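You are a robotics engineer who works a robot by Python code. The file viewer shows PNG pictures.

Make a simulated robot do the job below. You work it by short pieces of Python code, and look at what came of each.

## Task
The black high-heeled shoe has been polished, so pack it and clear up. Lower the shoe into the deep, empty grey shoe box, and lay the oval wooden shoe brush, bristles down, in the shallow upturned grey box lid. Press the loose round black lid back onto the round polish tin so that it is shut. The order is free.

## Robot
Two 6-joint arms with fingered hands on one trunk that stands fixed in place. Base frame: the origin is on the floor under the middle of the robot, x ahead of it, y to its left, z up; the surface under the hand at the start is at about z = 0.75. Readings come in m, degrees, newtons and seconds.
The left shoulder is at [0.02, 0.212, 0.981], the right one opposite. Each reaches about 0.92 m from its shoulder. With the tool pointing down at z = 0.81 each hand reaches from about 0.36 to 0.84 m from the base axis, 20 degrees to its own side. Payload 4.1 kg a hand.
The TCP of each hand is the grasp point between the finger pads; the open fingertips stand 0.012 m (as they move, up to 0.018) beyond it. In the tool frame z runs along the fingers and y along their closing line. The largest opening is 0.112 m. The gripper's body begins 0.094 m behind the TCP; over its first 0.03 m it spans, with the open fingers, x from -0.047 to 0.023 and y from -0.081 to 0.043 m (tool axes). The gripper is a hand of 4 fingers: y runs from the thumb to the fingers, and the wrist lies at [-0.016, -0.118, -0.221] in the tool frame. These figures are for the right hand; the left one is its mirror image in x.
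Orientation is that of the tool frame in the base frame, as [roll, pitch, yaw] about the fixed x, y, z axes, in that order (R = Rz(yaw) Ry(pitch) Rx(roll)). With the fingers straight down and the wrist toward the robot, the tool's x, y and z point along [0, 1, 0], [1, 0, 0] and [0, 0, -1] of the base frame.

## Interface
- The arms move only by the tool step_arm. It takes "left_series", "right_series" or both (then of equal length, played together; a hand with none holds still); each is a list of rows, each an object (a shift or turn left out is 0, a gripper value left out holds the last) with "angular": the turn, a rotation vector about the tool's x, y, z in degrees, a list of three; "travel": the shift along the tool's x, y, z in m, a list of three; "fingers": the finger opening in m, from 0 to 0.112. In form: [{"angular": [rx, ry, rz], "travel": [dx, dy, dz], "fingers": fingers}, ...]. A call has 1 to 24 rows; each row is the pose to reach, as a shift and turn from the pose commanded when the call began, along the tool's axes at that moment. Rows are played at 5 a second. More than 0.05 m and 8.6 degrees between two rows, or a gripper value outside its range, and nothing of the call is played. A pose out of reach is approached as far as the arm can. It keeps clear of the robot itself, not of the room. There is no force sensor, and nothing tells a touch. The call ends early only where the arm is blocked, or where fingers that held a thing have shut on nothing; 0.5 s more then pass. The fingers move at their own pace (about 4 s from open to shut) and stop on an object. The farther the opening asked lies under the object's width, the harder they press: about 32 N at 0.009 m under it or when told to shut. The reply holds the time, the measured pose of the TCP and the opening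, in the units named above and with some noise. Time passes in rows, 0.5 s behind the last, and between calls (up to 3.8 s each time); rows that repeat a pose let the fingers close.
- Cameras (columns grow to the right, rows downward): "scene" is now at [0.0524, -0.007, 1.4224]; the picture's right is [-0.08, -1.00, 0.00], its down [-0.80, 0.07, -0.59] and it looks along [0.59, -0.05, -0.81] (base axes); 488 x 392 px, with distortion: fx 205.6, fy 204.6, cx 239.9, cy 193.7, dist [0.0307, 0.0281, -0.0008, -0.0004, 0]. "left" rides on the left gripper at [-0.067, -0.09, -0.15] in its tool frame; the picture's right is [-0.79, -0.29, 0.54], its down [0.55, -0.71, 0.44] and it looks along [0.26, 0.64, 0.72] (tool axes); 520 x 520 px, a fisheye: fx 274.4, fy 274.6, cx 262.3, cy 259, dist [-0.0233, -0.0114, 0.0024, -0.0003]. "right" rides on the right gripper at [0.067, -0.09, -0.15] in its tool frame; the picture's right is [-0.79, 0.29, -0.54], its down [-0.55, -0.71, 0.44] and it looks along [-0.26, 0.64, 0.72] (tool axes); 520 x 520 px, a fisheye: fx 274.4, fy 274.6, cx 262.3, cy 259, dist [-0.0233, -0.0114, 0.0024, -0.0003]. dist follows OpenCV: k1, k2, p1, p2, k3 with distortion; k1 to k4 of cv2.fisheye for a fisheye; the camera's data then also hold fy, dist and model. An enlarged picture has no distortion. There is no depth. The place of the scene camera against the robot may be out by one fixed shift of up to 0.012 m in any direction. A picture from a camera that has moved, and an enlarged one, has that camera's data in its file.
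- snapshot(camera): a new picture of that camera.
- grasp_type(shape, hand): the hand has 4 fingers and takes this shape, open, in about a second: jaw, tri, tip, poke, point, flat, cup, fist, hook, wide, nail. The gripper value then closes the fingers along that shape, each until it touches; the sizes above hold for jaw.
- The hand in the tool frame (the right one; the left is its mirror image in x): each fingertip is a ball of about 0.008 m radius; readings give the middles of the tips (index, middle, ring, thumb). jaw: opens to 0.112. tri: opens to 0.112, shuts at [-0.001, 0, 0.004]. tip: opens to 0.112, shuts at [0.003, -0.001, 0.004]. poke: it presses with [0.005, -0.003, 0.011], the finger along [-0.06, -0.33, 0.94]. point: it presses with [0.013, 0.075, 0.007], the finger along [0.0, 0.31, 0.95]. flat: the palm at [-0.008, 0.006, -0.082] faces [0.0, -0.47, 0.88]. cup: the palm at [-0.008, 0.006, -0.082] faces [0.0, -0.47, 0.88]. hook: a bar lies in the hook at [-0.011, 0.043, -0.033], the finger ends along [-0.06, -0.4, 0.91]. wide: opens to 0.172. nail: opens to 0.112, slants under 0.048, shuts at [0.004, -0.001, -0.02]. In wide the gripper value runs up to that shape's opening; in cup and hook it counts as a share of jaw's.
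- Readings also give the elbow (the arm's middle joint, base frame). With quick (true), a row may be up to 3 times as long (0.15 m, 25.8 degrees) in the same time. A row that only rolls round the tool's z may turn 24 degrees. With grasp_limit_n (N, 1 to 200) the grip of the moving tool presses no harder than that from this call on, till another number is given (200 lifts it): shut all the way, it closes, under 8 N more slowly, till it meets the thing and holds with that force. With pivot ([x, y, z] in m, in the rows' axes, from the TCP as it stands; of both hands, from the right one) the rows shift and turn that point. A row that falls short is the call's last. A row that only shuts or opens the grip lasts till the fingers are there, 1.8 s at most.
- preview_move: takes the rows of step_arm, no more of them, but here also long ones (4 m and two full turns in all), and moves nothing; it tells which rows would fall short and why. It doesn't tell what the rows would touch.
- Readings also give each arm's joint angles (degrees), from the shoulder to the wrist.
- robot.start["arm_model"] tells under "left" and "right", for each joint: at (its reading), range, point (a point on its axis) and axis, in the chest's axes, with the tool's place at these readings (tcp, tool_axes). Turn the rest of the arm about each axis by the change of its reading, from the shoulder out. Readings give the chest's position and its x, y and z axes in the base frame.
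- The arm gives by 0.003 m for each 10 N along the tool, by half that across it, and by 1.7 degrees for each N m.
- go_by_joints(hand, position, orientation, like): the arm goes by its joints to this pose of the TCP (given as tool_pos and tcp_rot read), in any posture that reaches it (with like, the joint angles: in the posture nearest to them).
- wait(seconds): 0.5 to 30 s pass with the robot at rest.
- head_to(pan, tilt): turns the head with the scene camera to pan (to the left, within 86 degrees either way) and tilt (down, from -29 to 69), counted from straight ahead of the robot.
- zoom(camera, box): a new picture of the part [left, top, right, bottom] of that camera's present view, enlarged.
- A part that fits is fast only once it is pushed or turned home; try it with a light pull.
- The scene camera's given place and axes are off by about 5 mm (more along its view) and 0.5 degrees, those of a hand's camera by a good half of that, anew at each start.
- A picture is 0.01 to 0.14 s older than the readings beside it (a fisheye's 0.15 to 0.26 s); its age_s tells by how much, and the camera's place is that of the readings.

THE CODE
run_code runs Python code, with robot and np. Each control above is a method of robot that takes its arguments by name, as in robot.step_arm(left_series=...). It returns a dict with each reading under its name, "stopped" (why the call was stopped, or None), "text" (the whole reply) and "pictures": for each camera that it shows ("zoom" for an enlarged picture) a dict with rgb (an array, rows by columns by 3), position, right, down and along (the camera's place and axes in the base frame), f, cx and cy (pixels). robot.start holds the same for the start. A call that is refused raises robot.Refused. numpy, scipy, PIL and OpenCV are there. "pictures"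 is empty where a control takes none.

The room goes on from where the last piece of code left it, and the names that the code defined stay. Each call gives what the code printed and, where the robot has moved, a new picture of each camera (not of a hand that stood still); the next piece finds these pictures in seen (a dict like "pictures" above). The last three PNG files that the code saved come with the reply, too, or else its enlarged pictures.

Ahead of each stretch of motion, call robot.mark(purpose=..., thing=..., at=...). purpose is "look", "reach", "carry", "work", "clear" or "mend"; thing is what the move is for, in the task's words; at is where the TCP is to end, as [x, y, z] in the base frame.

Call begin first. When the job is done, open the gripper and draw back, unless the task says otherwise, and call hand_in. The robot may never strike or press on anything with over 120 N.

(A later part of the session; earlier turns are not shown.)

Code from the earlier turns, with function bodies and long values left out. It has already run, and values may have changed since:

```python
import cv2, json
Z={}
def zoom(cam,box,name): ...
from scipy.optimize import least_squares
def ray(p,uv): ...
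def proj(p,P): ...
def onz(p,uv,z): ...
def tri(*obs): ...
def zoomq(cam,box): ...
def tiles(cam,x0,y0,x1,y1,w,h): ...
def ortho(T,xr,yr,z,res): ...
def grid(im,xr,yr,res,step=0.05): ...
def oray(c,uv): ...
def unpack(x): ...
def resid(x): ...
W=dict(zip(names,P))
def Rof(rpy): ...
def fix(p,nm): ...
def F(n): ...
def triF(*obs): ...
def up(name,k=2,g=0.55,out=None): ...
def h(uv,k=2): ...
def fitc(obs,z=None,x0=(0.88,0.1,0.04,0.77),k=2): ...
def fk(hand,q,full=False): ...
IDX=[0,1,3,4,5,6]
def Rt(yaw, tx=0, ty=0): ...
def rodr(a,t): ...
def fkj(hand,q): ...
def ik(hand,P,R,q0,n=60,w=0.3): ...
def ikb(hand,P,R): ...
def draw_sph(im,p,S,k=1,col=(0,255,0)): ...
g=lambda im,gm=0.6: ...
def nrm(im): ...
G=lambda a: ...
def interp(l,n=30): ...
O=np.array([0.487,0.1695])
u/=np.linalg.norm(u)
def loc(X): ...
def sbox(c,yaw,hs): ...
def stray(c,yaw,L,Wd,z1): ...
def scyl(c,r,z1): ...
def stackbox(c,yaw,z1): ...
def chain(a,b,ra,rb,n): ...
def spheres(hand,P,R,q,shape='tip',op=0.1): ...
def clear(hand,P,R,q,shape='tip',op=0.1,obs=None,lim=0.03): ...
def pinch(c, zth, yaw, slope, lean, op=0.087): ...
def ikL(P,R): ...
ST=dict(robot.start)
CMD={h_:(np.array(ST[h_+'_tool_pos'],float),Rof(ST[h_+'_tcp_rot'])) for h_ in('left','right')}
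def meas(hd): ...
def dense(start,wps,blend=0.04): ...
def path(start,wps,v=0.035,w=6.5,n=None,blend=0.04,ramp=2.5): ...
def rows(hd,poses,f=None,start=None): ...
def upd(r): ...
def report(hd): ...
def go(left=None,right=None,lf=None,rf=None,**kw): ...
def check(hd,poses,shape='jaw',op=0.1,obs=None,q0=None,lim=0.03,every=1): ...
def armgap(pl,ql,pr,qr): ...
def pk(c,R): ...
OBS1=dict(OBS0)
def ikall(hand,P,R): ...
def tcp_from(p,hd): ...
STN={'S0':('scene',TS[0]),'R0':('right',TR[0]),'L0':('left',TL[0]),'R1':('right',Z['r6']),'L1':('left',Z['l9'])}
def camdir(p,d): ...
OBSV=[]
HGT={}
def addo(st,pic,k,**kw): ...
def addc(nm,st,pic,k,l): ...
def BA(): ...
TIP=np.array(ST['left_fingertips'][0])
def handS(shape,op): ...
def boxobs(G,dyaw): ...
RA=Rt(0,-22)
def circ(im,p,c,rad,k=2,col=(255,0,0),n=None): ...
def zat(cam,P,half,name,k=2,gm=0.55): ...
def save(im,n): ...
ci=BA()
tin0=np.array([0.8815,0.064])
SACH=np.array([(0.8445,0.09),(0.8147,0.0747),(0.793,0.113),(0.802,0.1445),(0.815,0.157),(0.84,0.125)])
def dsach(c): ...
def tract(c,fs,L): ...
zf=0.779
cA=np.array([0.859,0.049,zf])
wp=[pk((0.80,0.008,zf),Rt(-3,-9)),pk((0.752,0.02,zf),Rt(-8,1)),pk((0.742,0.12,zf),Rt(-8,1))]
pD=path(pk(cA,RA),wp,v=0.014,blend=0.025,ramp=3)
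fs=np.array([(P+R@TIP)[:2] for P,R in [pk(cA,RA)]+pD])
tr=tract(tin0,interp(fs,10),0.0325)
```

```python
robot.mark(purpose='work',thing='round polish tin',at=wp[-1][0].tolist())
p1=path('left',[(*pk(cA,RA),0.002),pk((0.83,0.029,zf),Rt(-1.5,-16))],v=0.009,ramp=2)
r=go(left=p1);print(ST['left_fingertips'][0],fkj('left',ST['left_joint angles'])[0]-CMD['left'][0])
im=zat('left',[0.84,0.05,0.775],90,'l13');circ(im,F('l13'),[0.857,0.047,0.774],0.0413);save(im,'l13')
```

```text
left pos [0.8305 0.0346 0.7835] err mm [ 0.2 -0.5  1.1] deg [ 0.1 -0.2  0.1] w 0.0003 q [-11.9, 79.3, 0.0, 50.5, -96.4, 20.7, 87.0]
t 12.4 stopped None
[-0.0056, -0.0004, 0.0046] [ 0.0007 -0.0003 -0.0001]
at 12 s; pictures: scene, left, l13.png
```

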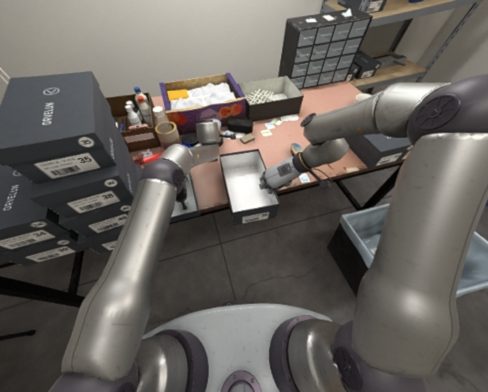

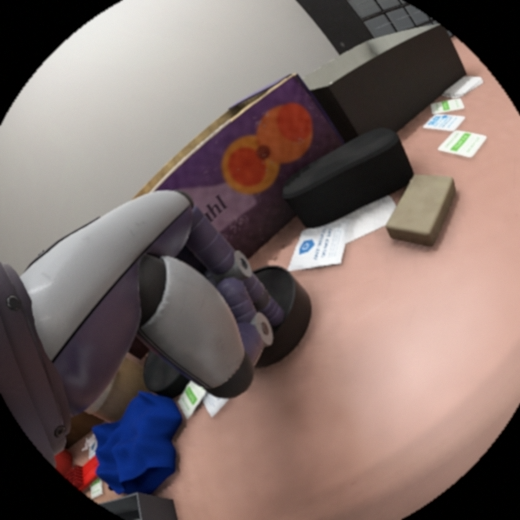

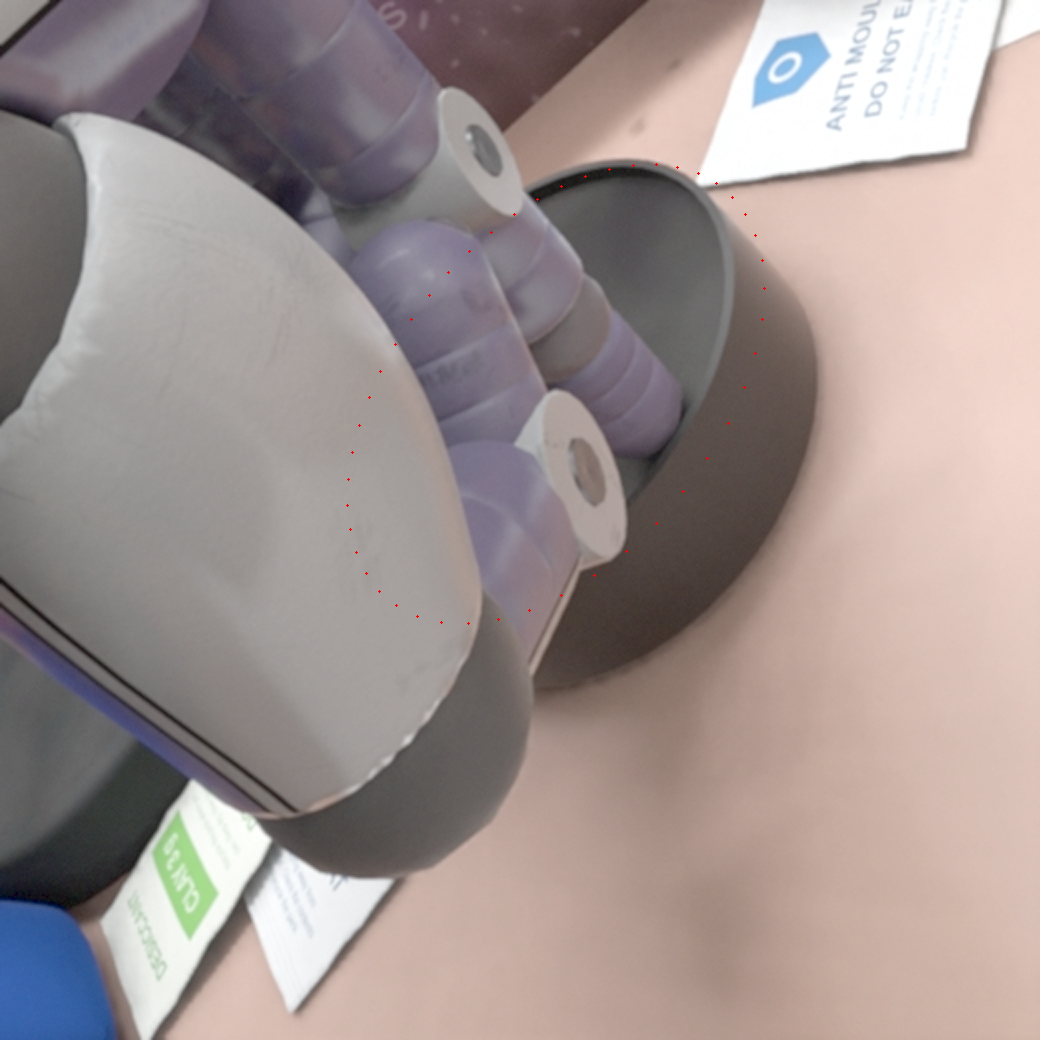

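```python
def fitcyl(sets,x0,k=2,zprior=None):
    # sets: (pic, points, radius, offset along the normal from the centre)
    def f(x):
        n=np.array([x[3],x[4],1]);n/=np.linalg.norm(n);r=[]
        for pic,l,rad,off in sets:
            c=x[:3]+off*n
            for uv in l:
                o,d=ray(F(pic),h(uv,k));X=o+d*((c-o)@n)/(d@n);r.append(np.linalg.norm(X-c)-rad)
        if zprior is not None: r.append((x[2]-zprior)*0.3)
        return r
    s=least_squares(f,[*x0,0,0],x_scale=0.01);return s.x[:3],np.degrees(s.x[3:]).round(1),np.abs(s.fun).max().round(4)
print(fitcyl([('l12',[(525,216),(580,184),(650,170),(705,182),(745,218),(764,290),(752,360),(718,432),(670,492),(610,545),(540,583),(480,596)],0.0412,0),('l12',[(844,400),(828,480),(780,565),(720,628),(640,672),(570,687),(510,675)],0.041,-0.0245)],[0.88,0.06,0.774]))
print(fitcyl([('l13',[(530,189),(570,168),(625,158),(675,169),(715,205),(736,280),(724,360),(690,432),(635,500)],0.0412,0),('l13',[(818,380),(800,465),(755,552),(690,625),(610,676),(545,691)],0.041,-0.0245)],[0.86,0.05,0.774]))
print(onz(F('l13'),h((785,68)),W['amr'][2]),W['amr'])
```

```text
(array([0.8789, 0.0639, 0.7756]), array([ 0.4, -0.8]), np.float64(0.001))
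(array([0.8564, 0.0493, 0.7788]), array([ 0.7, -1.2]), np.float64(0.0008))
[ 0.9203 -0.0065  0.7508] [ 0.9184 -0.0087  0.7508]
at 12 s; pictures: none, as the robot has not moved
```

```python
pD=path('left',wp,v=0.012,blend=0.025,ramp=3)
r=go(left=pD);print(ST['left_fingertips'][0],fkj('left',ST['left_joint angles'])[0]-CMD['left'][0])
im=zat('left',[0.765,0.09,0.77],100,'l14');circ(im,F('l14'),[0.7483,0.088,0.774],0.0413);save(im,'l14')
```

```text
left pos [0.743  0.1252 0.7849] err mm [-1.  -0.7  2.7] deg [-0.2  0.  -0.1] w 0.0003 q [-9.0, 63.4, 0.0, 69.4, -53.7, 20.8, 41.2]
t 16.3 stopped None
[-0.0056, -0.0004, 0.0046] [-0.0007 -0.001   0.0013]
at 16 s; pictures: scene, left, l14.png
```

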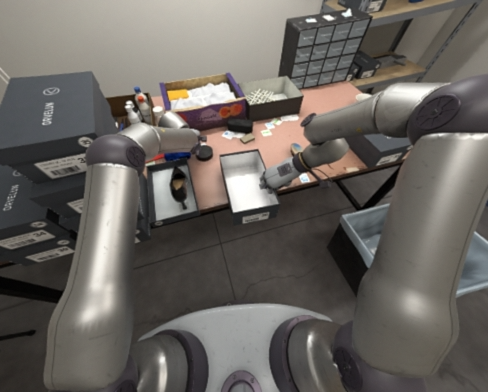

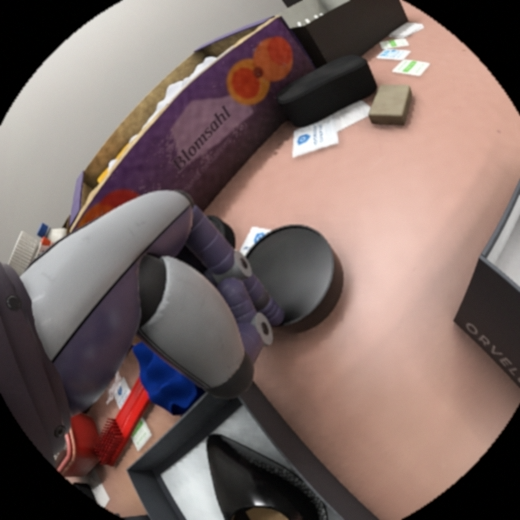

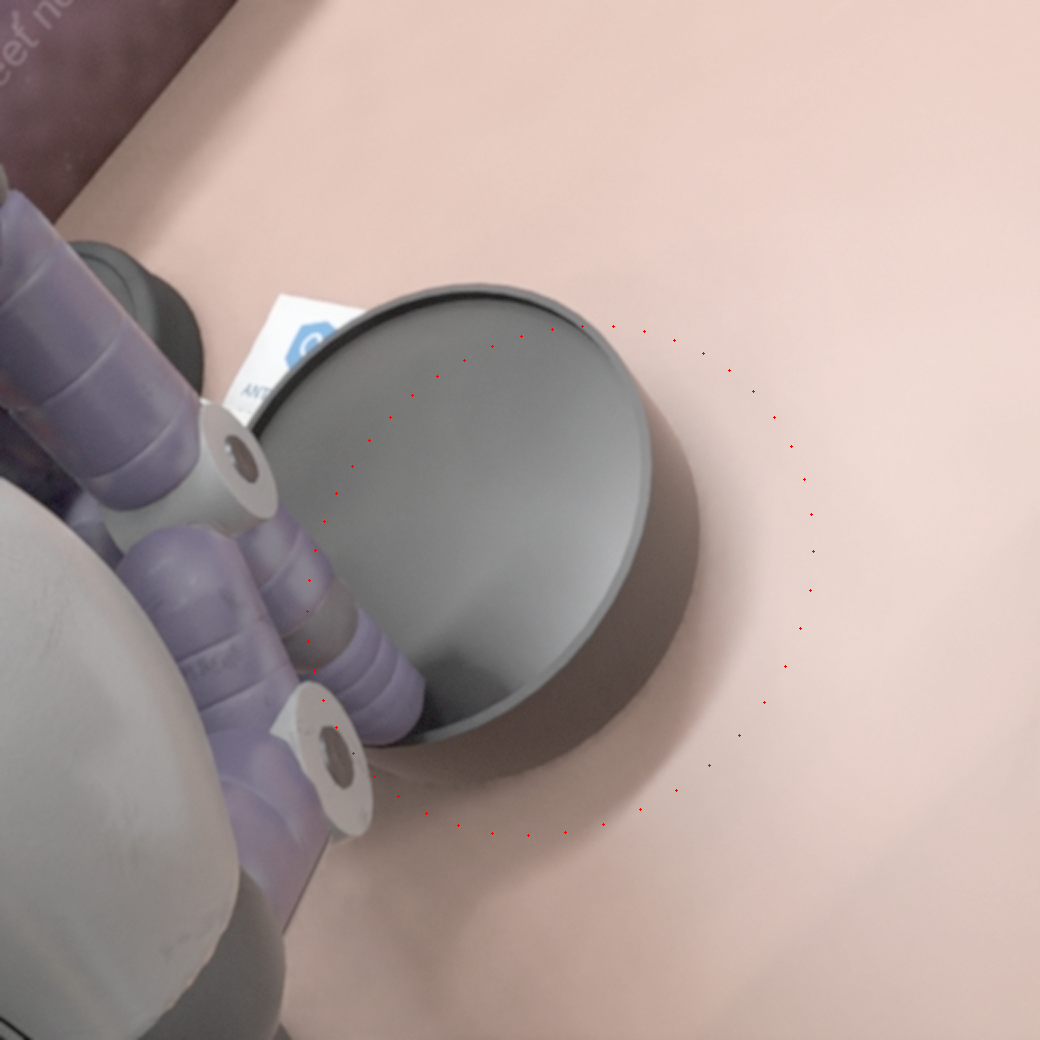

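```python
rim14=[(255,413),(310,354),(390,302),(470,283),(550,298),(615,355),(648,430),(650,500),(622,590),(570,660),(500,715),(420,744)]
bot14=[(700,520),(685,610),(640,685),(570,750),(490,780)]
print(fitcyl([('l14',rim14,0.0412,0),('l14',bot14,0.041,-0.0245)],[0.77,0.09,0.774]))
print(fitc([('l14',rim14)],z=0.7745,x0=(0.77,0.09,0.04,0.77)))
print('sachet corner',onz(F('l14'),h((281,295)),0.751),'logo',onz(F('l14'),h((312,345)),0.752),onz(F('l12'),h((510,826)),0.752))
save(zat('scene',[0.78,0.09,0.76],32,'s13'),'s13')
```

```text
(array([0.7705, 0.0985, 0.7768]), array([-0.4,  0. ]), np.float64(0.0005))
(array([0.7723, 0.099 , 0.042 , 0.77  ]), np.float64(0.00047977221436985157))
sachet corner [0.8583 0.1014 0.751 ] logo [0.8383 0.1017 0.752 ] [0.8249 0.0926 0.752 ]
at 16 s; pictures: s13.png
```

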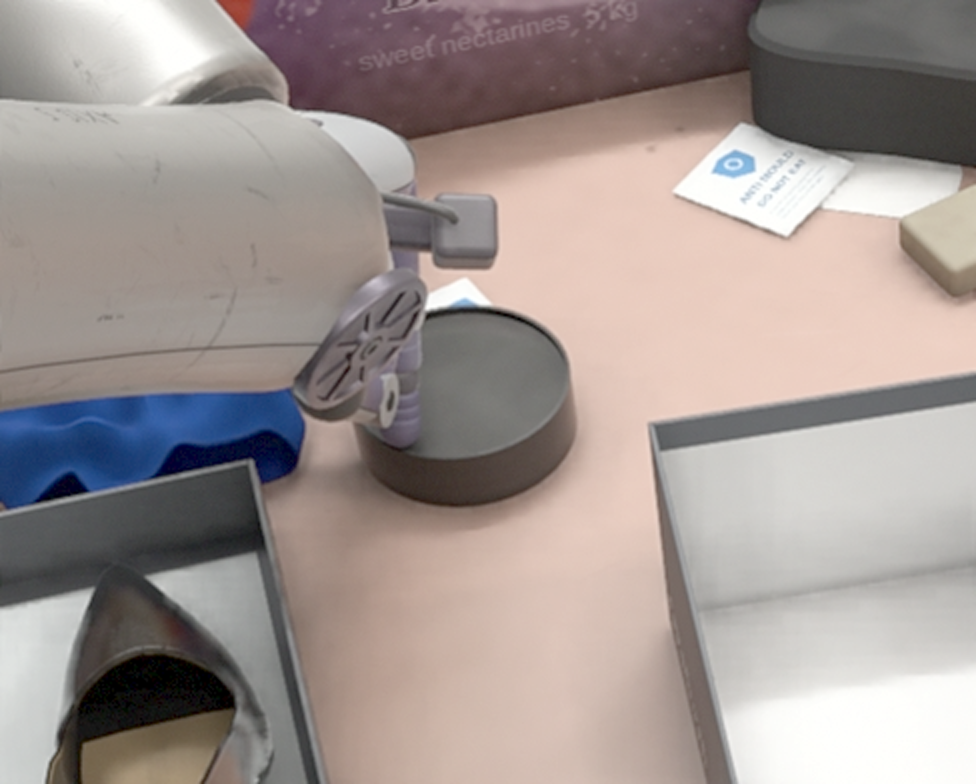

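```python
def campose(hd,P,R):
    p0=robot.start['pictures'][hd];R0=Rof(robot.start[hd+'_tcp_rot']);P0=np.array(robot.start[hd+'_tool_pos']);D=R@R0.T
    p=dict(p0);p['position']=P+D@(p0['position']-P0)
    for k in('right','down','along'): p[k]=D@p0[k]
    return p
V=pk((0.775,0.135,0.875),Rt(10,-12))
print(proj(campose('left',*V),[[0.83,0.145,0.752],[0.83,0.11,0.752],[0.81,0.16,0.752]]))
p1=path('left',[(*pk((0.716,0.108,zf),Rt(-8,1)),0.001),(*pk((0.717,0.108,zf+0.008),Rt(-8,1)),0.002)],v=0.009,ramp=1.5)
p2=path(p1[-1],[pk((0.72,0.11,0.82),Rt(-4,-2)),V],v=0.025,ramp=2)
_=check('left',p1+p2,'poke',0,OBS1,None,0.03)
```

```text
[[324.5255 325.325 ]
 [352.5247 313.4186]
 [315.2729 345.0855]]
0 [0.742 0.125 0.782] [ -9.  63.  71. -56.  20.  44.]  {'stack': ('upper', 28), 'boxlid': ('f2', 21), 'cloth': ('f0', 16)}
1 [0.735 0.122 0.782] [ -9.  62.  74. -62.  19.  50.]  {'stack': ('upper', 28), 'boxlid': ('f2', 22), 'cloth': ('f0', 21)}
2 [0.728 0.118 0.782] [ -9.  61.  78. -68.  18.  56.]  {'stack': ('upper', 28), 'boxlid': ('f2', 22), 'cloth': ('f2', 25)}
3 [0.72  0.115 0.782] [ -8.  60.  81. -74.  17.  62.]  {'stack': ('fore', 24), 'boxlid': ('f2', 23), 'cloth': ('f2', 26)}
4 [0.719 0.114 0.788] [ -9.  59.  81. -73.  17.  61.]  {'stack': ('fore', 25), 'boxlid': ('f2', 28)}
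5 [0.719 0.114 0.79 ] [ -9.  59.  81. -72.  18.  60.]  {'stack': ('fore', 26)}
6 [0.719 0.114 0.796] [ -9.  58.  82. -74.  18.  63.]  {'stack': ('fore', 24)}
7 [0.721 0.116 0.812] [ -9.  56.  83. -80.  18.  71.]  {'stack': ('fore', 20)}
8 [0.731 0.121 0.831] [ -9.  55.  83. -87.  20.  79.]  {'stack': ('fore', 17)}
9 [0.745 0.127 0.848] [ -9.  55.  82. -91.  23.  85.]  {'stack': ('fore', 17)}
10 [0.76  0.134 0.863] [ -9.  55.  80. -94.  25.  90.]  {'stack': ('fore', 19)}
11 [0.771 0.139 0.875] [-10.  56.  78. -95.  27.  93.]  {'stack': ('fore', 21)}
12 [0.774 0.141 0.878] [-10.  56.  77. -95.  28.  94.]  {'stack': ('fore', 22)}
at 16 s; pictures: none, as the robot has not moved
```

```python
V=pk((0.785,0.125,0.872),Rt(10,-12))
p2=path(p1[-1],[pk((0.724,0.106,0.82),Rt(-2,-1)),V],v=0.025,ramp=2)
robot.mark(purpose='work',thing='round polish tin',at=p1[-1][0].tolist())
r=go(left=p1)
robot.mark(purpose='reach',thing='round black lid',at=[0.86,0.15,0.78])
r=go(left=p2);print(ST['left_fingertips'][0],fkj('left',ST['left_joint angles'])[0]-CMD['left'][0])
im=zat('left',[0.81,0.125,0.755],105,'l15');save(im,'l15')
xr=(0.68,0.98);yr=(-0.02,0.24);res=0.0003
save(grid(g(ortho([F('l15')],xr,yr,0.752,res)),xr,yr,res,0.02),'a')
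```

```text
left pos [0.7172 0.1129 0.7894] err mm [-1.8 -1.  -0.8] deg [-0.1  0.  -0. ] w 0.0003 q [-8.9, 58.9, 0.0, 81.0, -72.2, 17.6, 60.7]
t 18.0 stopped None
left pos [0.7843 0.1323 0.8771] err mm [-0.   1.2  1.7] deg [ 0.1  0.  -0.2] w 0.0003 q [-10.8, 58.6, 0.0, 72.8, -91.3, 28.7, 89.4]
t 19.7 stopped None
[-0.0059, -0.0002, 0.0026] [-0.0005  0.0005  0.0007]
at 20 s; pictures: scene, left, l15.png, a.png
```

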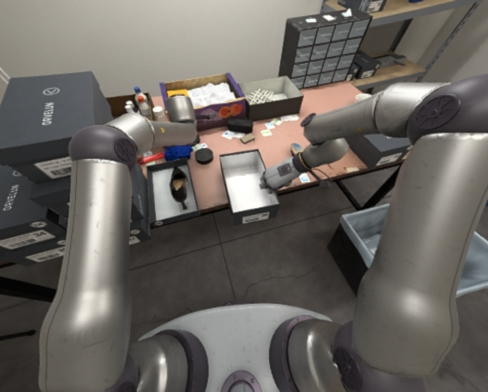

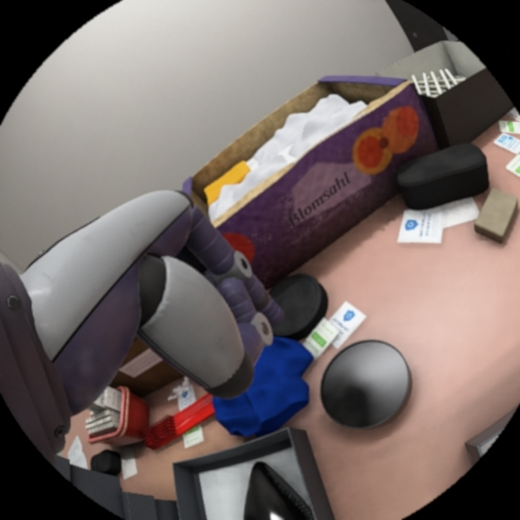

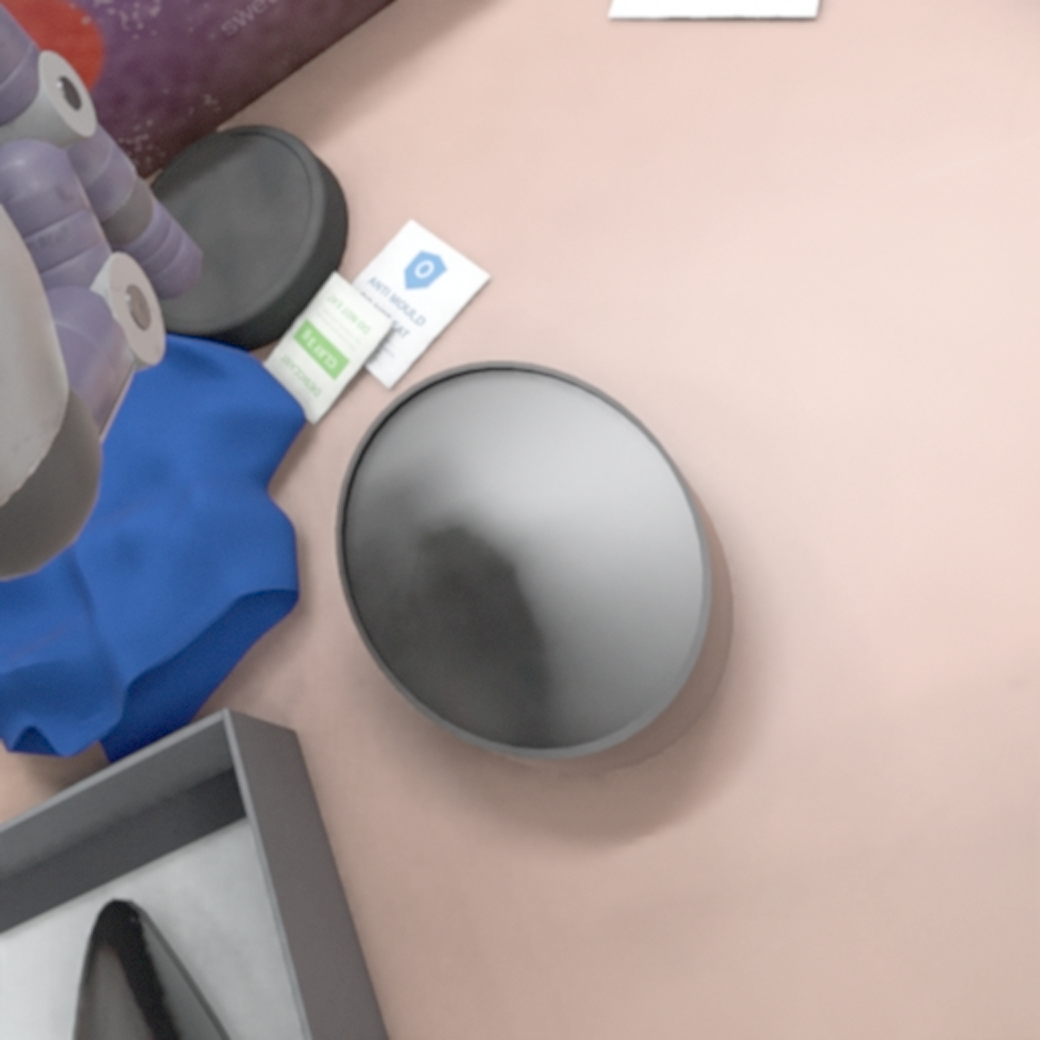

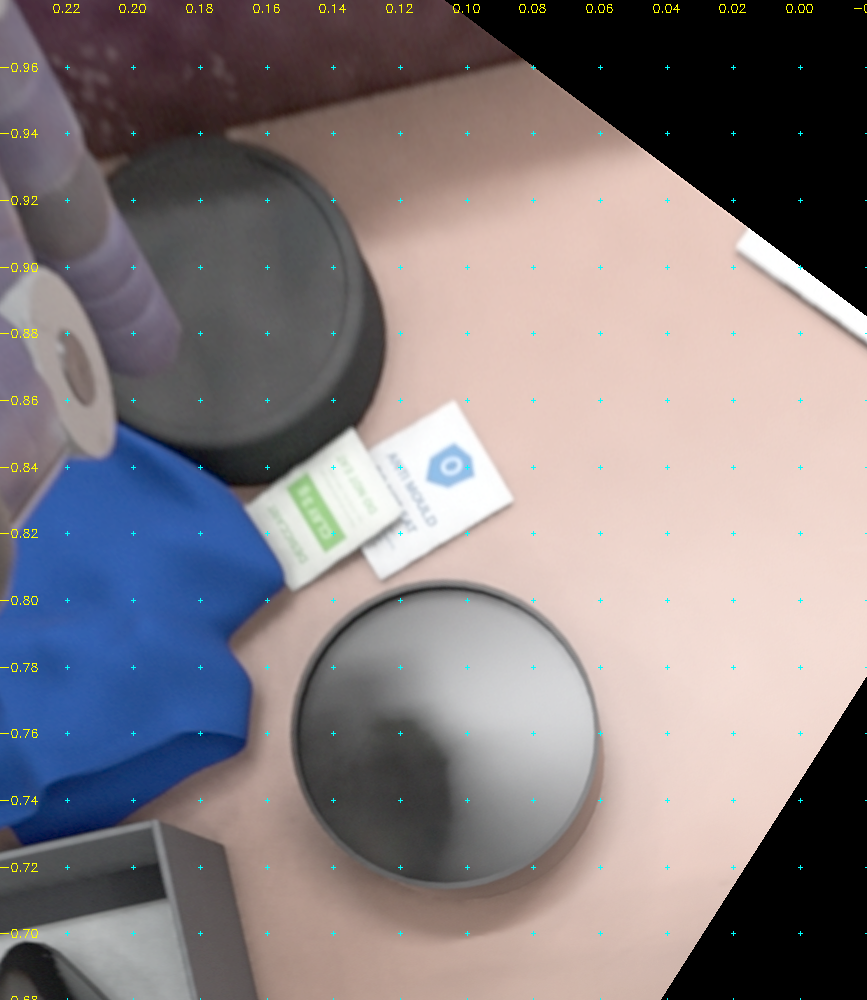

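```python
rim15=[(337,530),(352,455),(410,390),(500,361),(590,385),(660,445),(703,520),(710,600),(680,690),(625,742),(555,759),(470,740),(400,688),(350,605)]
print('tin',fitc([('l15',rim15)],z=0.7745,x0=(0.75,0.09,0.04,0.77)),fitcyl([('l15',rim15,0.0412,0)],[0.75,0.1,0.774]))
print('lid',fitc([('l15',[(347,200),(345,245),(330,272),(265,343),(245,349)])],z=0.75),fitc([('l15',[(250,133),(290,150),(310,195),(297,250),(265,292),(215,318),(200,145)])],z=0.769))
print('ref',onz(F('l15'),h((609,17)),W['amc'][2]),W['amc'],onz(F('l15'),h((227,708)),W['lfr'][2]),W['lfr'])
OBS1['tin']=scyl((0.749,0.099),0.0413,0.775)
zl=0.7758
FP=[(0.855,0.156,zl),(0.874,0.122,zl),(0.880,0.088,zl),(0.872,0.062,zl),(0.828,0.023,zl),(0.748,-0.012,zl)]
for c in FP[:5]:
    L=[]
    for yaw in range(-20,41,10):
        for tx in range(-36,-11,3):
            for ty in(-10,0,10,20):
                P,R=pk(c,Rt(yaw,tx,ty));q,e=ik('left',P,R,[-9,78,0,55,-105,25,95])
                if e>2e-4 or q[3]<38 or q[5]<10: continue
                cl=clear('left',P,R,q,'poke',0.0,OBS1,0.04);L.append((min([a[1]*(3 if k=='cloth' else 1) for k,a in cl.items()]+[40]),yaw,tx,ty,q[IDX].round(0),cl))
    print(c)
    for l in sorted(L,key=lambda t:-t[0])[:4]: print('  ',*l)
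```

```text
tin (array([0.7526, 0.1008, 0.042 , 0.77  ]), np.float64(0.0006804095694710258)) (array([0.7514, 0.1   , 0.7775]), array([-1.9, -1. ]), np.float64(0.0005))
lid (array([-279.8813, -223.3055,  358.8071,    0.77  ]), np.float64(0.006746761193312523)) (array([  -5.1994, -368.562 ,  368.7627,    0.77  ]), np.float64(0.02269800244749831))
ref [0.9079 0.0189 0.7493] [0.9046 0.0174 0.7493] [0.7275 0.1749 0.7829] [0.7267 0.1703 0.7829]
(0.855, 0.156, 0.7758)
   18 0 -21 20 [  -6.   81.   47. -111.   33.   86.] {'stack': ('upper', 18), 'box': ('cam', 29), 'cloth': ('f0', 6), 'tape': ('f2', 23), 'shoe': ('fore', 19), 'tin': ('thumb', 29)}
   18 0 -18 20 [ -7.  84.  40. -98.  33.  72.] {'stack': ('upper', 32), 'box': ('cam', 35), 'cloth': ('f0', 6), 'tape': ('f2', 23), 'shoe': ('fore', 28), 'tin': ('thumb', 32)}
   18 20 -27 10 [  -8.   86.   41. -108.   44.  100.] {'box': ('hub', 28), 'cloth': ('f0', 6), 'tape': ('f2', 19), 'bottle': ('f2', 36), 'shoe': ('fore', 18), 'tin': ('thumb', 24)}
   16 30 -27 0 [  -8.   85.   43. -108.   45.  112.] {'stack': ('upper', 39), 'box': ('hub', 32), 'cloth': ('f0', 6), 'tape': ('f2', 16), 'bottle': ('f2', 31), 'shoe': ('fore', 17), 'tin': ('thumb', 24)}
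(0.874, 0.122, 0.7758)
   15 20 -21 -10 [  -5.   84.   40. -103.   24.  106.] {'stack': ('upper', 20), 'cloth': ('f2', 7), 'tape': ('palm', 29), 'shoe': ('fore', 15), 'tin': ('thumb', 34)}
   12 0 -24 10 [  -5.   85.   39. -110.   23.   90.] {'stack': ('upper', 23), 'box': ('cam', 36), 'cloth': ('f2', 17), 'shoe': ('fore', 12), 'tin': ('thumb', 31)}
   12 10 -24 0 [  -5.   84.   41. -110.   24.  101.] {'stack': ('upper', 19), 'cloth': ('f2', 11), 'shoe': ('fore', 12), 'tin': ('thumb', 31)}
   9 30 -27 -10 [  -7.   87.   39. -112.   37.  119.] {'stack': ('upper', 40), 'box': ('hub', 34), 'cloth': ('f2', 9), 'tape': ('f2', 38), 'shoe': ('fore', 9), 'tin': ('thumb', 27)}
(0.88, 0.088, 0.7758)
   5 20 -27 -10 [  -7.   87.   38. -117.   28.  118.] {'stack': ('upper', 37), 'box': ('hub', 39), 'cloth': ('f2', 36), 'shoe': ('fore', 5), 'tin': ('thumb', 31)}
   3 10 -27 -10 [  -2.   85.   40. -133.   16.  127.] {'stack': ('upper', 4), 'boxlid': ('hub', 32), 'cloth': ('f2', 31), 'shoe': ('fore', 3), 'tin': ('thumb', 29)}
   2 -10 -30 10 [  -2.   85.   38. -145.   14.  118.] {'stack': ('upper', 2), 'box': ('cam', 13), 'boxlid': ('hub', 33), 'cloth': ('f2', 37), 'shoe': ('fore', 3), 'tin': ('thumb', 26)}
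   1 0 -30 0 [  -2.   85.   40. -142.   16.  125.] {'stack': ('upper', 1), 'box': ('cam', 24), 'boxlid': ('hub', 32), 'cloth': ('f2', 33), 'shoe': ('fore', 1), 'tin': ('thumb', 27)}
(0.872, 0.062, 0.7758)
   18 20 -27 -10 [  -9.   87.   40. -118.   30.  120.] {'box': ('hub', 18), 'shoe': ('fore', 20), 'tin': ('f2', 35)}
   16 10 -30 0 [  -9.   87.   41. -124.   30.  115.] {'box': ('hub', 18), 'shoe': ('fore', 16), 'tin': ('thumb', 32)}
   14 0 -30 10 [  -9.   88.   39. -125.   29.  106.] {'box': ('cam', 14), 'shoe': ('fore', 16), 'tin': ('thumb', 31)}
   12 20 -30 -10 [  -8.   87.   43. -127.   32.  129.] {'box': ('hub', 19), 'shoe': ('fore', 12), 'tin': ('thumb', 32)}
(0.828, 0.023, 0.7758)
   32 -10 -15 0 [-12.  79.  48. -82.  14.  67.] {'box': ('hub', 36), 'tin': ('f2', 32)}
   28 -20 -15 10 [-12.  80.  49. -87.  14.  60.] {'box': ('cam', 28), 'tin': ('thumb', 39)}
   28 0 -18 0 [ -11.   79.   54. -109.   22.  100.] {'box': ('hub', 29), 'tin': ('f2', 28)}
   26 0 -21 0 [ -10.   78.   57. -123.   23.  113.] {'stack': ('upper', 35), 'box': ('cam', 26), 'tin': ('f2', 26)}
at 20 s; pictures: none, as the robot has not moved
```

```python
def shoeS(Oo,uu,z0=0):
    vv=np.array([-uu[1],uu[0]]);L=[]
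    for s_,w_,z_ in((-0.02,0.0,0.85),(-0.014,0,0.886),(-0.006,0.013,0.883),(0.005,0.02,0.878),(0.019,0.023,0.87),(0.032,0.025,0.861),(0.049,0.027,0.849),(0.068,0.029,0.833),(0.092,0.03,0.81)):
        for sg in(-1,1): L.append([*(Oo+s_*uu+sg*w_*vv),z_+z0])
    L=np.array(L);return lambda P:np.linalg.norm(P[:,None]-L[None],axis=2).min(1)-0.002
OBS1['shoe']=shoeS(O,u)
q=ST['left_joint angles'];N,C,rr=spheres('left',*CMD['left'],q,'poke',0)
im=zat('right',[0.43,0.19,1.12],70,'r10');draw_sph(im,F('r10'),[(c,r_) for n,c,r_ in zip(N,C,rr) if n in('fore','upper','hub')],2);save(im,'r10')
FP=[(0.850,0.158,zl),(0.865,0.126,zl),(0.869,0.092,zl),(0.862,0.064,zl),(0.822,0.027,zl),(0.746,-0.006,zl)]
RL=[Rt(3,-19,15),Rt(8,-21,6),Rt(12,-22,-2),Rt(10,-21,-6),Rt(-3,-14,0),Rt(-10,0,0)]
wl=[pk(c,R) for c,R in zip(FP,RL)]
pA=path('left',[(wl[0][0]+[-0.004,-0.002,0.035],RL[0]),wl[0]],v=0.02,blend=0.025,ramp=3.5)
pB=path(wl[0],wl[1:],v=0.012,blend=0.015,ramp=2.5)
_=check('left',pA+pB,'poke',0,OBS1,None,0.03)
print(robot.preview_move(left_series=rows('left',[pA[4]]+wl))['text'])
```

```text
0 [0.786 0.132 0.874] [-11.  59.  72. -92.  29.  90.]  {}
1 [0.792 0.135 0.868] [-10.  60.  71. -93.  29.  90.]  {}
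2 [0.801 0.139 0.859] [-10.  63.  69. -96.  30.  89.]  {}
3 [0.813 0.145 0.847] [ -9.  66.  65. -99.  31.  89.]  {'stack': ('upper', 28)}
4 [0.826 0.152 0.834] [  -8.   69.   60. -101.   31.   87.]  {'stack': ('upper', 24)}
5 [0.838 0.157 0.821] [  -8.   73.   56. -103.   32.   86.]  {'stack': ('upper', 15), 'cloth': ('f0', 27)}
6 [0.846 0.161 0.805] [  -7.   76.   51. -104.   32.   85.]  {'stack': ('upper', 13), 'cloth': ('f0', 11), 'tape': ('f2', 20)}
7 [0.848 0.162 0.791] [  -6.   78.   50. -105.   31.   85.]  {'stack': ('upper', 13), 'cloth': ('f0', 2), 'tape': ('f2', 18)}
8 [0.849 0.163 0.783] [  -6.   79.   49. -106.   31.   85.]  {'stack': ('upper', 13), 'cloth': ('f0', 2), 'tape': ('f2', 17)}
9 [0.849 0.163 0.781] [  -6.   79.   48. -106.   31.   85.]  {'stack': ('upper', 13), 'cloth': ('f0', 2), 'tape': ('f2', 17)}
10 [0.85  0.161 0.781] [  -6.   80.   48. -105.   31.   86.]  {'stack': ('upper', 14), 'cloth': ('f0', 4), 'tape': ('f2', 19)}
11 [0.853 0.155 0.78 ] [  -6.   81.   46. -104.   30.   86.]  {'stack': ('upper', 18), 'cloth': ('f0', 11), 'tape': ('f2', 23)}
12 [0.858 0.144 0.78 ] [  -7.   82.   43. -102.   29.   86.]  {'stack': ('upper', 25), 'cloth': ('f2', 15)}
13 [0.862 0.133 0.78 ] [ -7.  84.  40. -99.  29.  86.]  {'cloth': ('f2', 14)}
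14 [0.865 0.121 0.78 ] [ -8.  85.  38. -98.  28.  88.]  {'cloth': ('f2', 17)}
15 [0.866 0.11  0.779] [ -8.  86.  37. -98.  27.  90.]  {'cloth': ('f2', 24)}
16 [0.866 0.098 0.779] [ -8.  86.  38. -99.  26.  94.]  {}
17 [0.865 0.086 0.779] [  -9.   85.   40. -101.   25.   97.]  {}
18 [0.861 0.075 0.779] [  -9.   84.   42. -103.   23.  100.]  {}
19 [0.855 0.065 0.779] [  -9.   82.   45. -104.   22.  100.]  {}
20 [0.847 0.057 0.779] [ -10.   81.   47. -102.   21.   97.]  {'tin': ('f2', 29)}
21 [0.839 0.049 0.779] [-10.  80.  49. -99.  20.  92.]  {'tin': ('f2', 27)}
22 [0.83  0.04  0.779] [-11.  79.  51. -95.  20.  87.]  {'tin': ('f2', 27)}
23 [0.821 0.033 0.779] [-12.  78.  53. -91.  20.  81.]  {'tin': ('f2', 26)}
24 [0.81  0.028 0.779] [-13.  77.  54. -85.  20.  76.]  {'tin': ('f2', 26)}
25 [0.8   0.023 0.779] [-14.  76.  56. -80.  21.  71.]  {'tin': ('f2', 26)}
26 [0.789 0.018 0.779] [-15.  75.  57. -74.  22.  66.]  {'tin': ('f2', 26)}
27 [0.778 0.013 0.779] [-16.  74.  57. -68.  23.  60.]  {'tin': ('f2', 27)}
28 [0.767 0.008 0.779] [-17.  74.  58. -62.  24.  55.]  {'box': ('thumb', 24), 'tin': ('f2', 29)}
29 [0.757 0.004 0.779] [-18.  73.  57. -57.  26.  49.]  {'box': ('thumb', 15)}
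30 [0.75  0.001 0.779] [-19.  73.  57. -53.  27.  46.]  {'box': ('thumb', 11)}
31 [ 0.748 -0.     0.779] [-19.  73.  57. -52.  27.  45.]  {'box': ('thumb', 9)}
every row is in reach
left fingertips at the last pose, as now bent (base frame): [[0.747, -0.006, 0.776], [0.734, 0.014, 0.814], [0.732, 0.031, 0.824], [0.743, -0.006, 0.824]]
at 20 s; pictures: scene, r10.png
```

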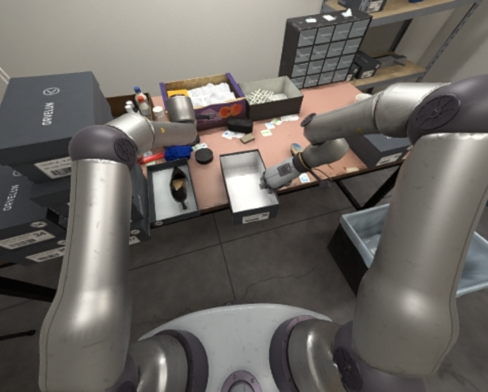

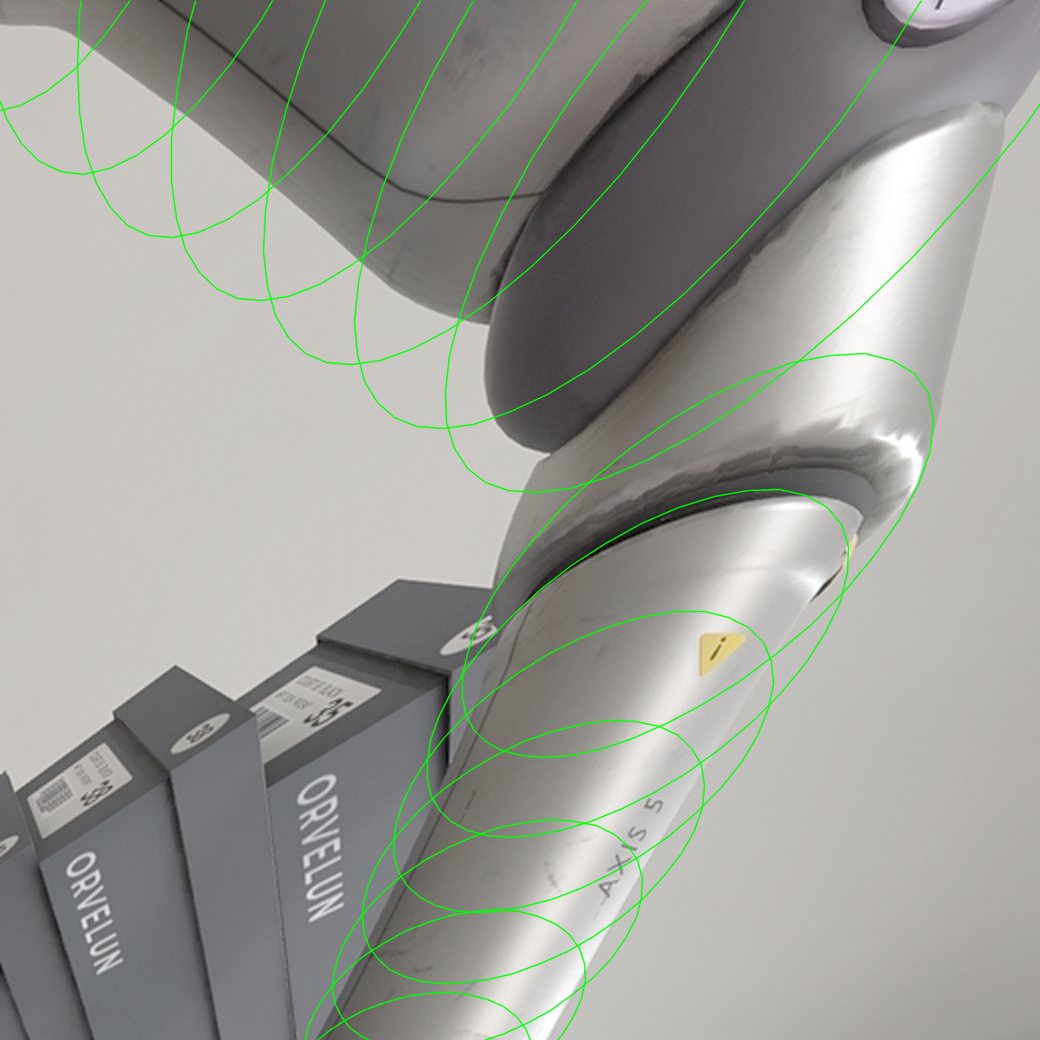

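```python
FP=[np.array(c)+[0.001,-0.005,0] for c in FP];RL[0]=Rt(5,-18.5,14)
wl=[pk(c,R) for c,R in zip(FP,RL)]
pA=path('left',[(wl[0][0]+[-0.002,-0.004,0.035],RL[0]),wl[0]],v=0.02,blend=0.025,ramp=3.5)
pB=path(wl[0],wl[1:2],v=0.009,ramp=2)
_=check('left',pA+pB,'poke',0,OBS1,None,0.025,every=2)
robot.mark(purpose='work',thing='round black lid',at=wl[-1][0].tolist())
r=go(left=pA+pB);print(ST['left_fingertips'][0],fkj('left',ST['left_joint angles'])[0]-CMD['left'][0])
im=zat('left',[0.865,0.12,0.76],100,'l16');circ(im,F('l16'),[0.892,0.133,0.769],0.0377);circ(im,F('l16'),[0.892,0.133,0.75],0.0435);save(im,'l16')
```

```text
0 [0.786 0.132 0.874] [-11.  59.  72. -92.  29.  90.]  {}
2 [0.801 0.137 0.859] [-10.  63.  68. -94.  30.  89.]  {}
4 [0.828 0.147 0.834] [ -9.  70.  58. -97.  32.  85.]  {}
6 [0.848 0.155 0.804] [ -8.  78.  47. -98.  33.  80.]  {'cloth': ('f0', 15), 'tape': ('f2', 25)}
8 [0.85  0.158 0.783] [  -7.   81.   45. -100.   32.   81.]  {'stack': ('upper', 24), 'cloth': ('f0', 7), 'tape': ('f2', 21)}
10 [0.851 0.156 0.78 ] [  -7.   81.   44. -100.   32.   82.]  {'cloth': ('f0', 9), 'tape': ('f2', 22)}
12 [0.858 0.142 0.78 ] [ -7.  83.  41. -98.  31.  83.]  {'cloth': ('f2', 16)}
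14 [0.864 0.129 0.78 ] [ -8.  86.  36. -95.  29.  82.]  {'cloth': ('f2', 16)}
15 [0.865 0.127 0.78 ] [ -8.  86.  35. -95.  29.  82.]  {'cloth': ('f2', 16)}
left pos [0.8651 0.1275 0.7803] err mm [0.2 0.9 0.5] deg [ 0.  -0.1  0. ] w 0.0003 q [-8.0, 85.8, 0.0, 36.2, -95.6, 28.9, 83.1]
t 23.3 stopped None
[-0.0059, -0.0002, 0.0026] [-0.0004  0.0002 -0.0003]
at 23 s; pictures: scene, left, l16.png
```

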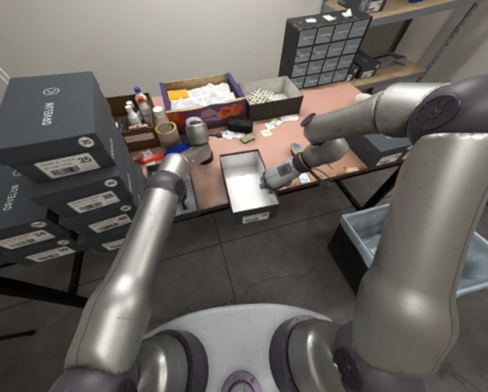

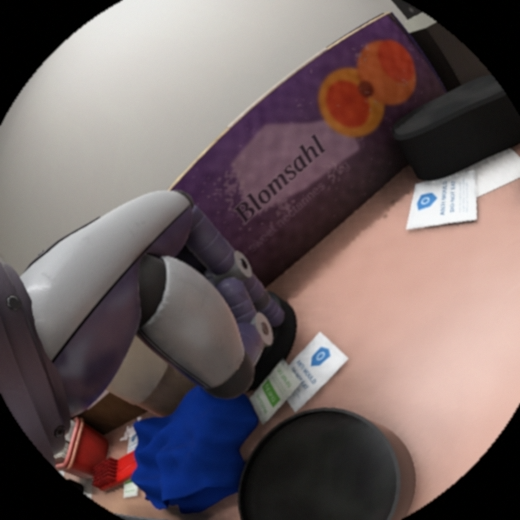

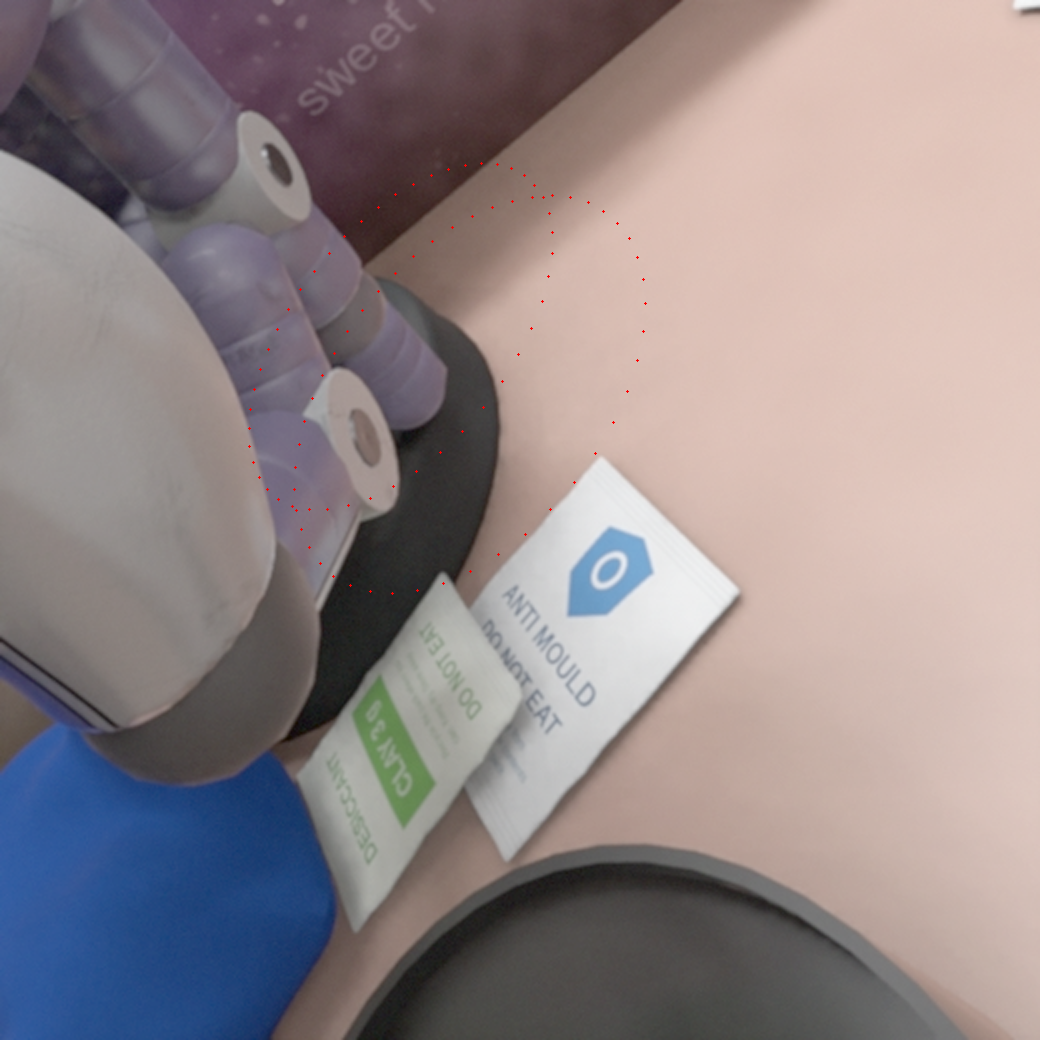

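```python
bot16=[(470,335),(495,390),(497,460),(480,530),(458,578),(320,722),(290,740)]
def fitr(pic,l,z,rad,x0,k=2):
    X=np.array([onz(F(pic),h(uv,k),z)[:2] for uv in l]);s=least_squares(lambda c:np.linalg.norm(X-c,axis=1)-rad,x0);return s.x,np.abs(s.fun).max().round(4)
for z in(0.747,0.75): print(z,fitr('l16',bot16,z,0.0437,[0.876,0.165]),fitr('l15',[(347,200),(345,245),(330,272),(265,343),(245,349)],z,0.0437,[0.876,0.165]))
for a,b in(((601,457),(411,220)),((740,594),(491,275)),((508,861),(388,388)),((609,570),(424,269)),((356,931),(313,423))): print(*triF(('l16',h(a)),('l15',h(b))))
im=zat('left',[0.93,0.05,0.775],125,'l17');draw_sph(im,F('l17'),[(W[k],0.001) for k in('amr','amc','sd1','sd2','B')],2,(255,0,0));save(im,'l17')
print(tcp_from(Z['l17'],'left')[0]-CMD['left'][0],tcp_from(Z['l16'],'left')[0]-CMD['left'][0])
im=zat('right',[0.87,0.13,0.775],22,'r11');P,R=CMD['left'];draw_sph(im,F('r11'),[(P+R@np.array(ST['left_fingertips'][0]),0.008)],2);circ(im,F('r11'),[0.876,0.1645,0.769],0.0425);save(im,'r11')
```

```text
0.747 (array([0.8787, 0.1683]), np.float64(0.0012)) (array([0.8824, 0.17  ]), np.float64(0.0018))
0.75 (array([0.8763, 0.1661]), np.float64(0.0007)) (array([0.8805, 0.1689]), np.float64(0.0017))
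[0.8636 0.1057 0.7451] [0.0007 0.0007]
[0.8321 0.0867 0.7463] [0.0013 0.0013]
[0.807  0.1272 0.7477] [0.0013 0.0013]
[0.8423 0.106  0.747 ] [0.001 0.001]
[0.803  0.1533 0.7492] [0.0013 0.0013]
[-0.0006  0.0006  0.0011] [-0.0006  0.0006  0.0011]
at 23 s; pictures: l17.png, r11.png
```

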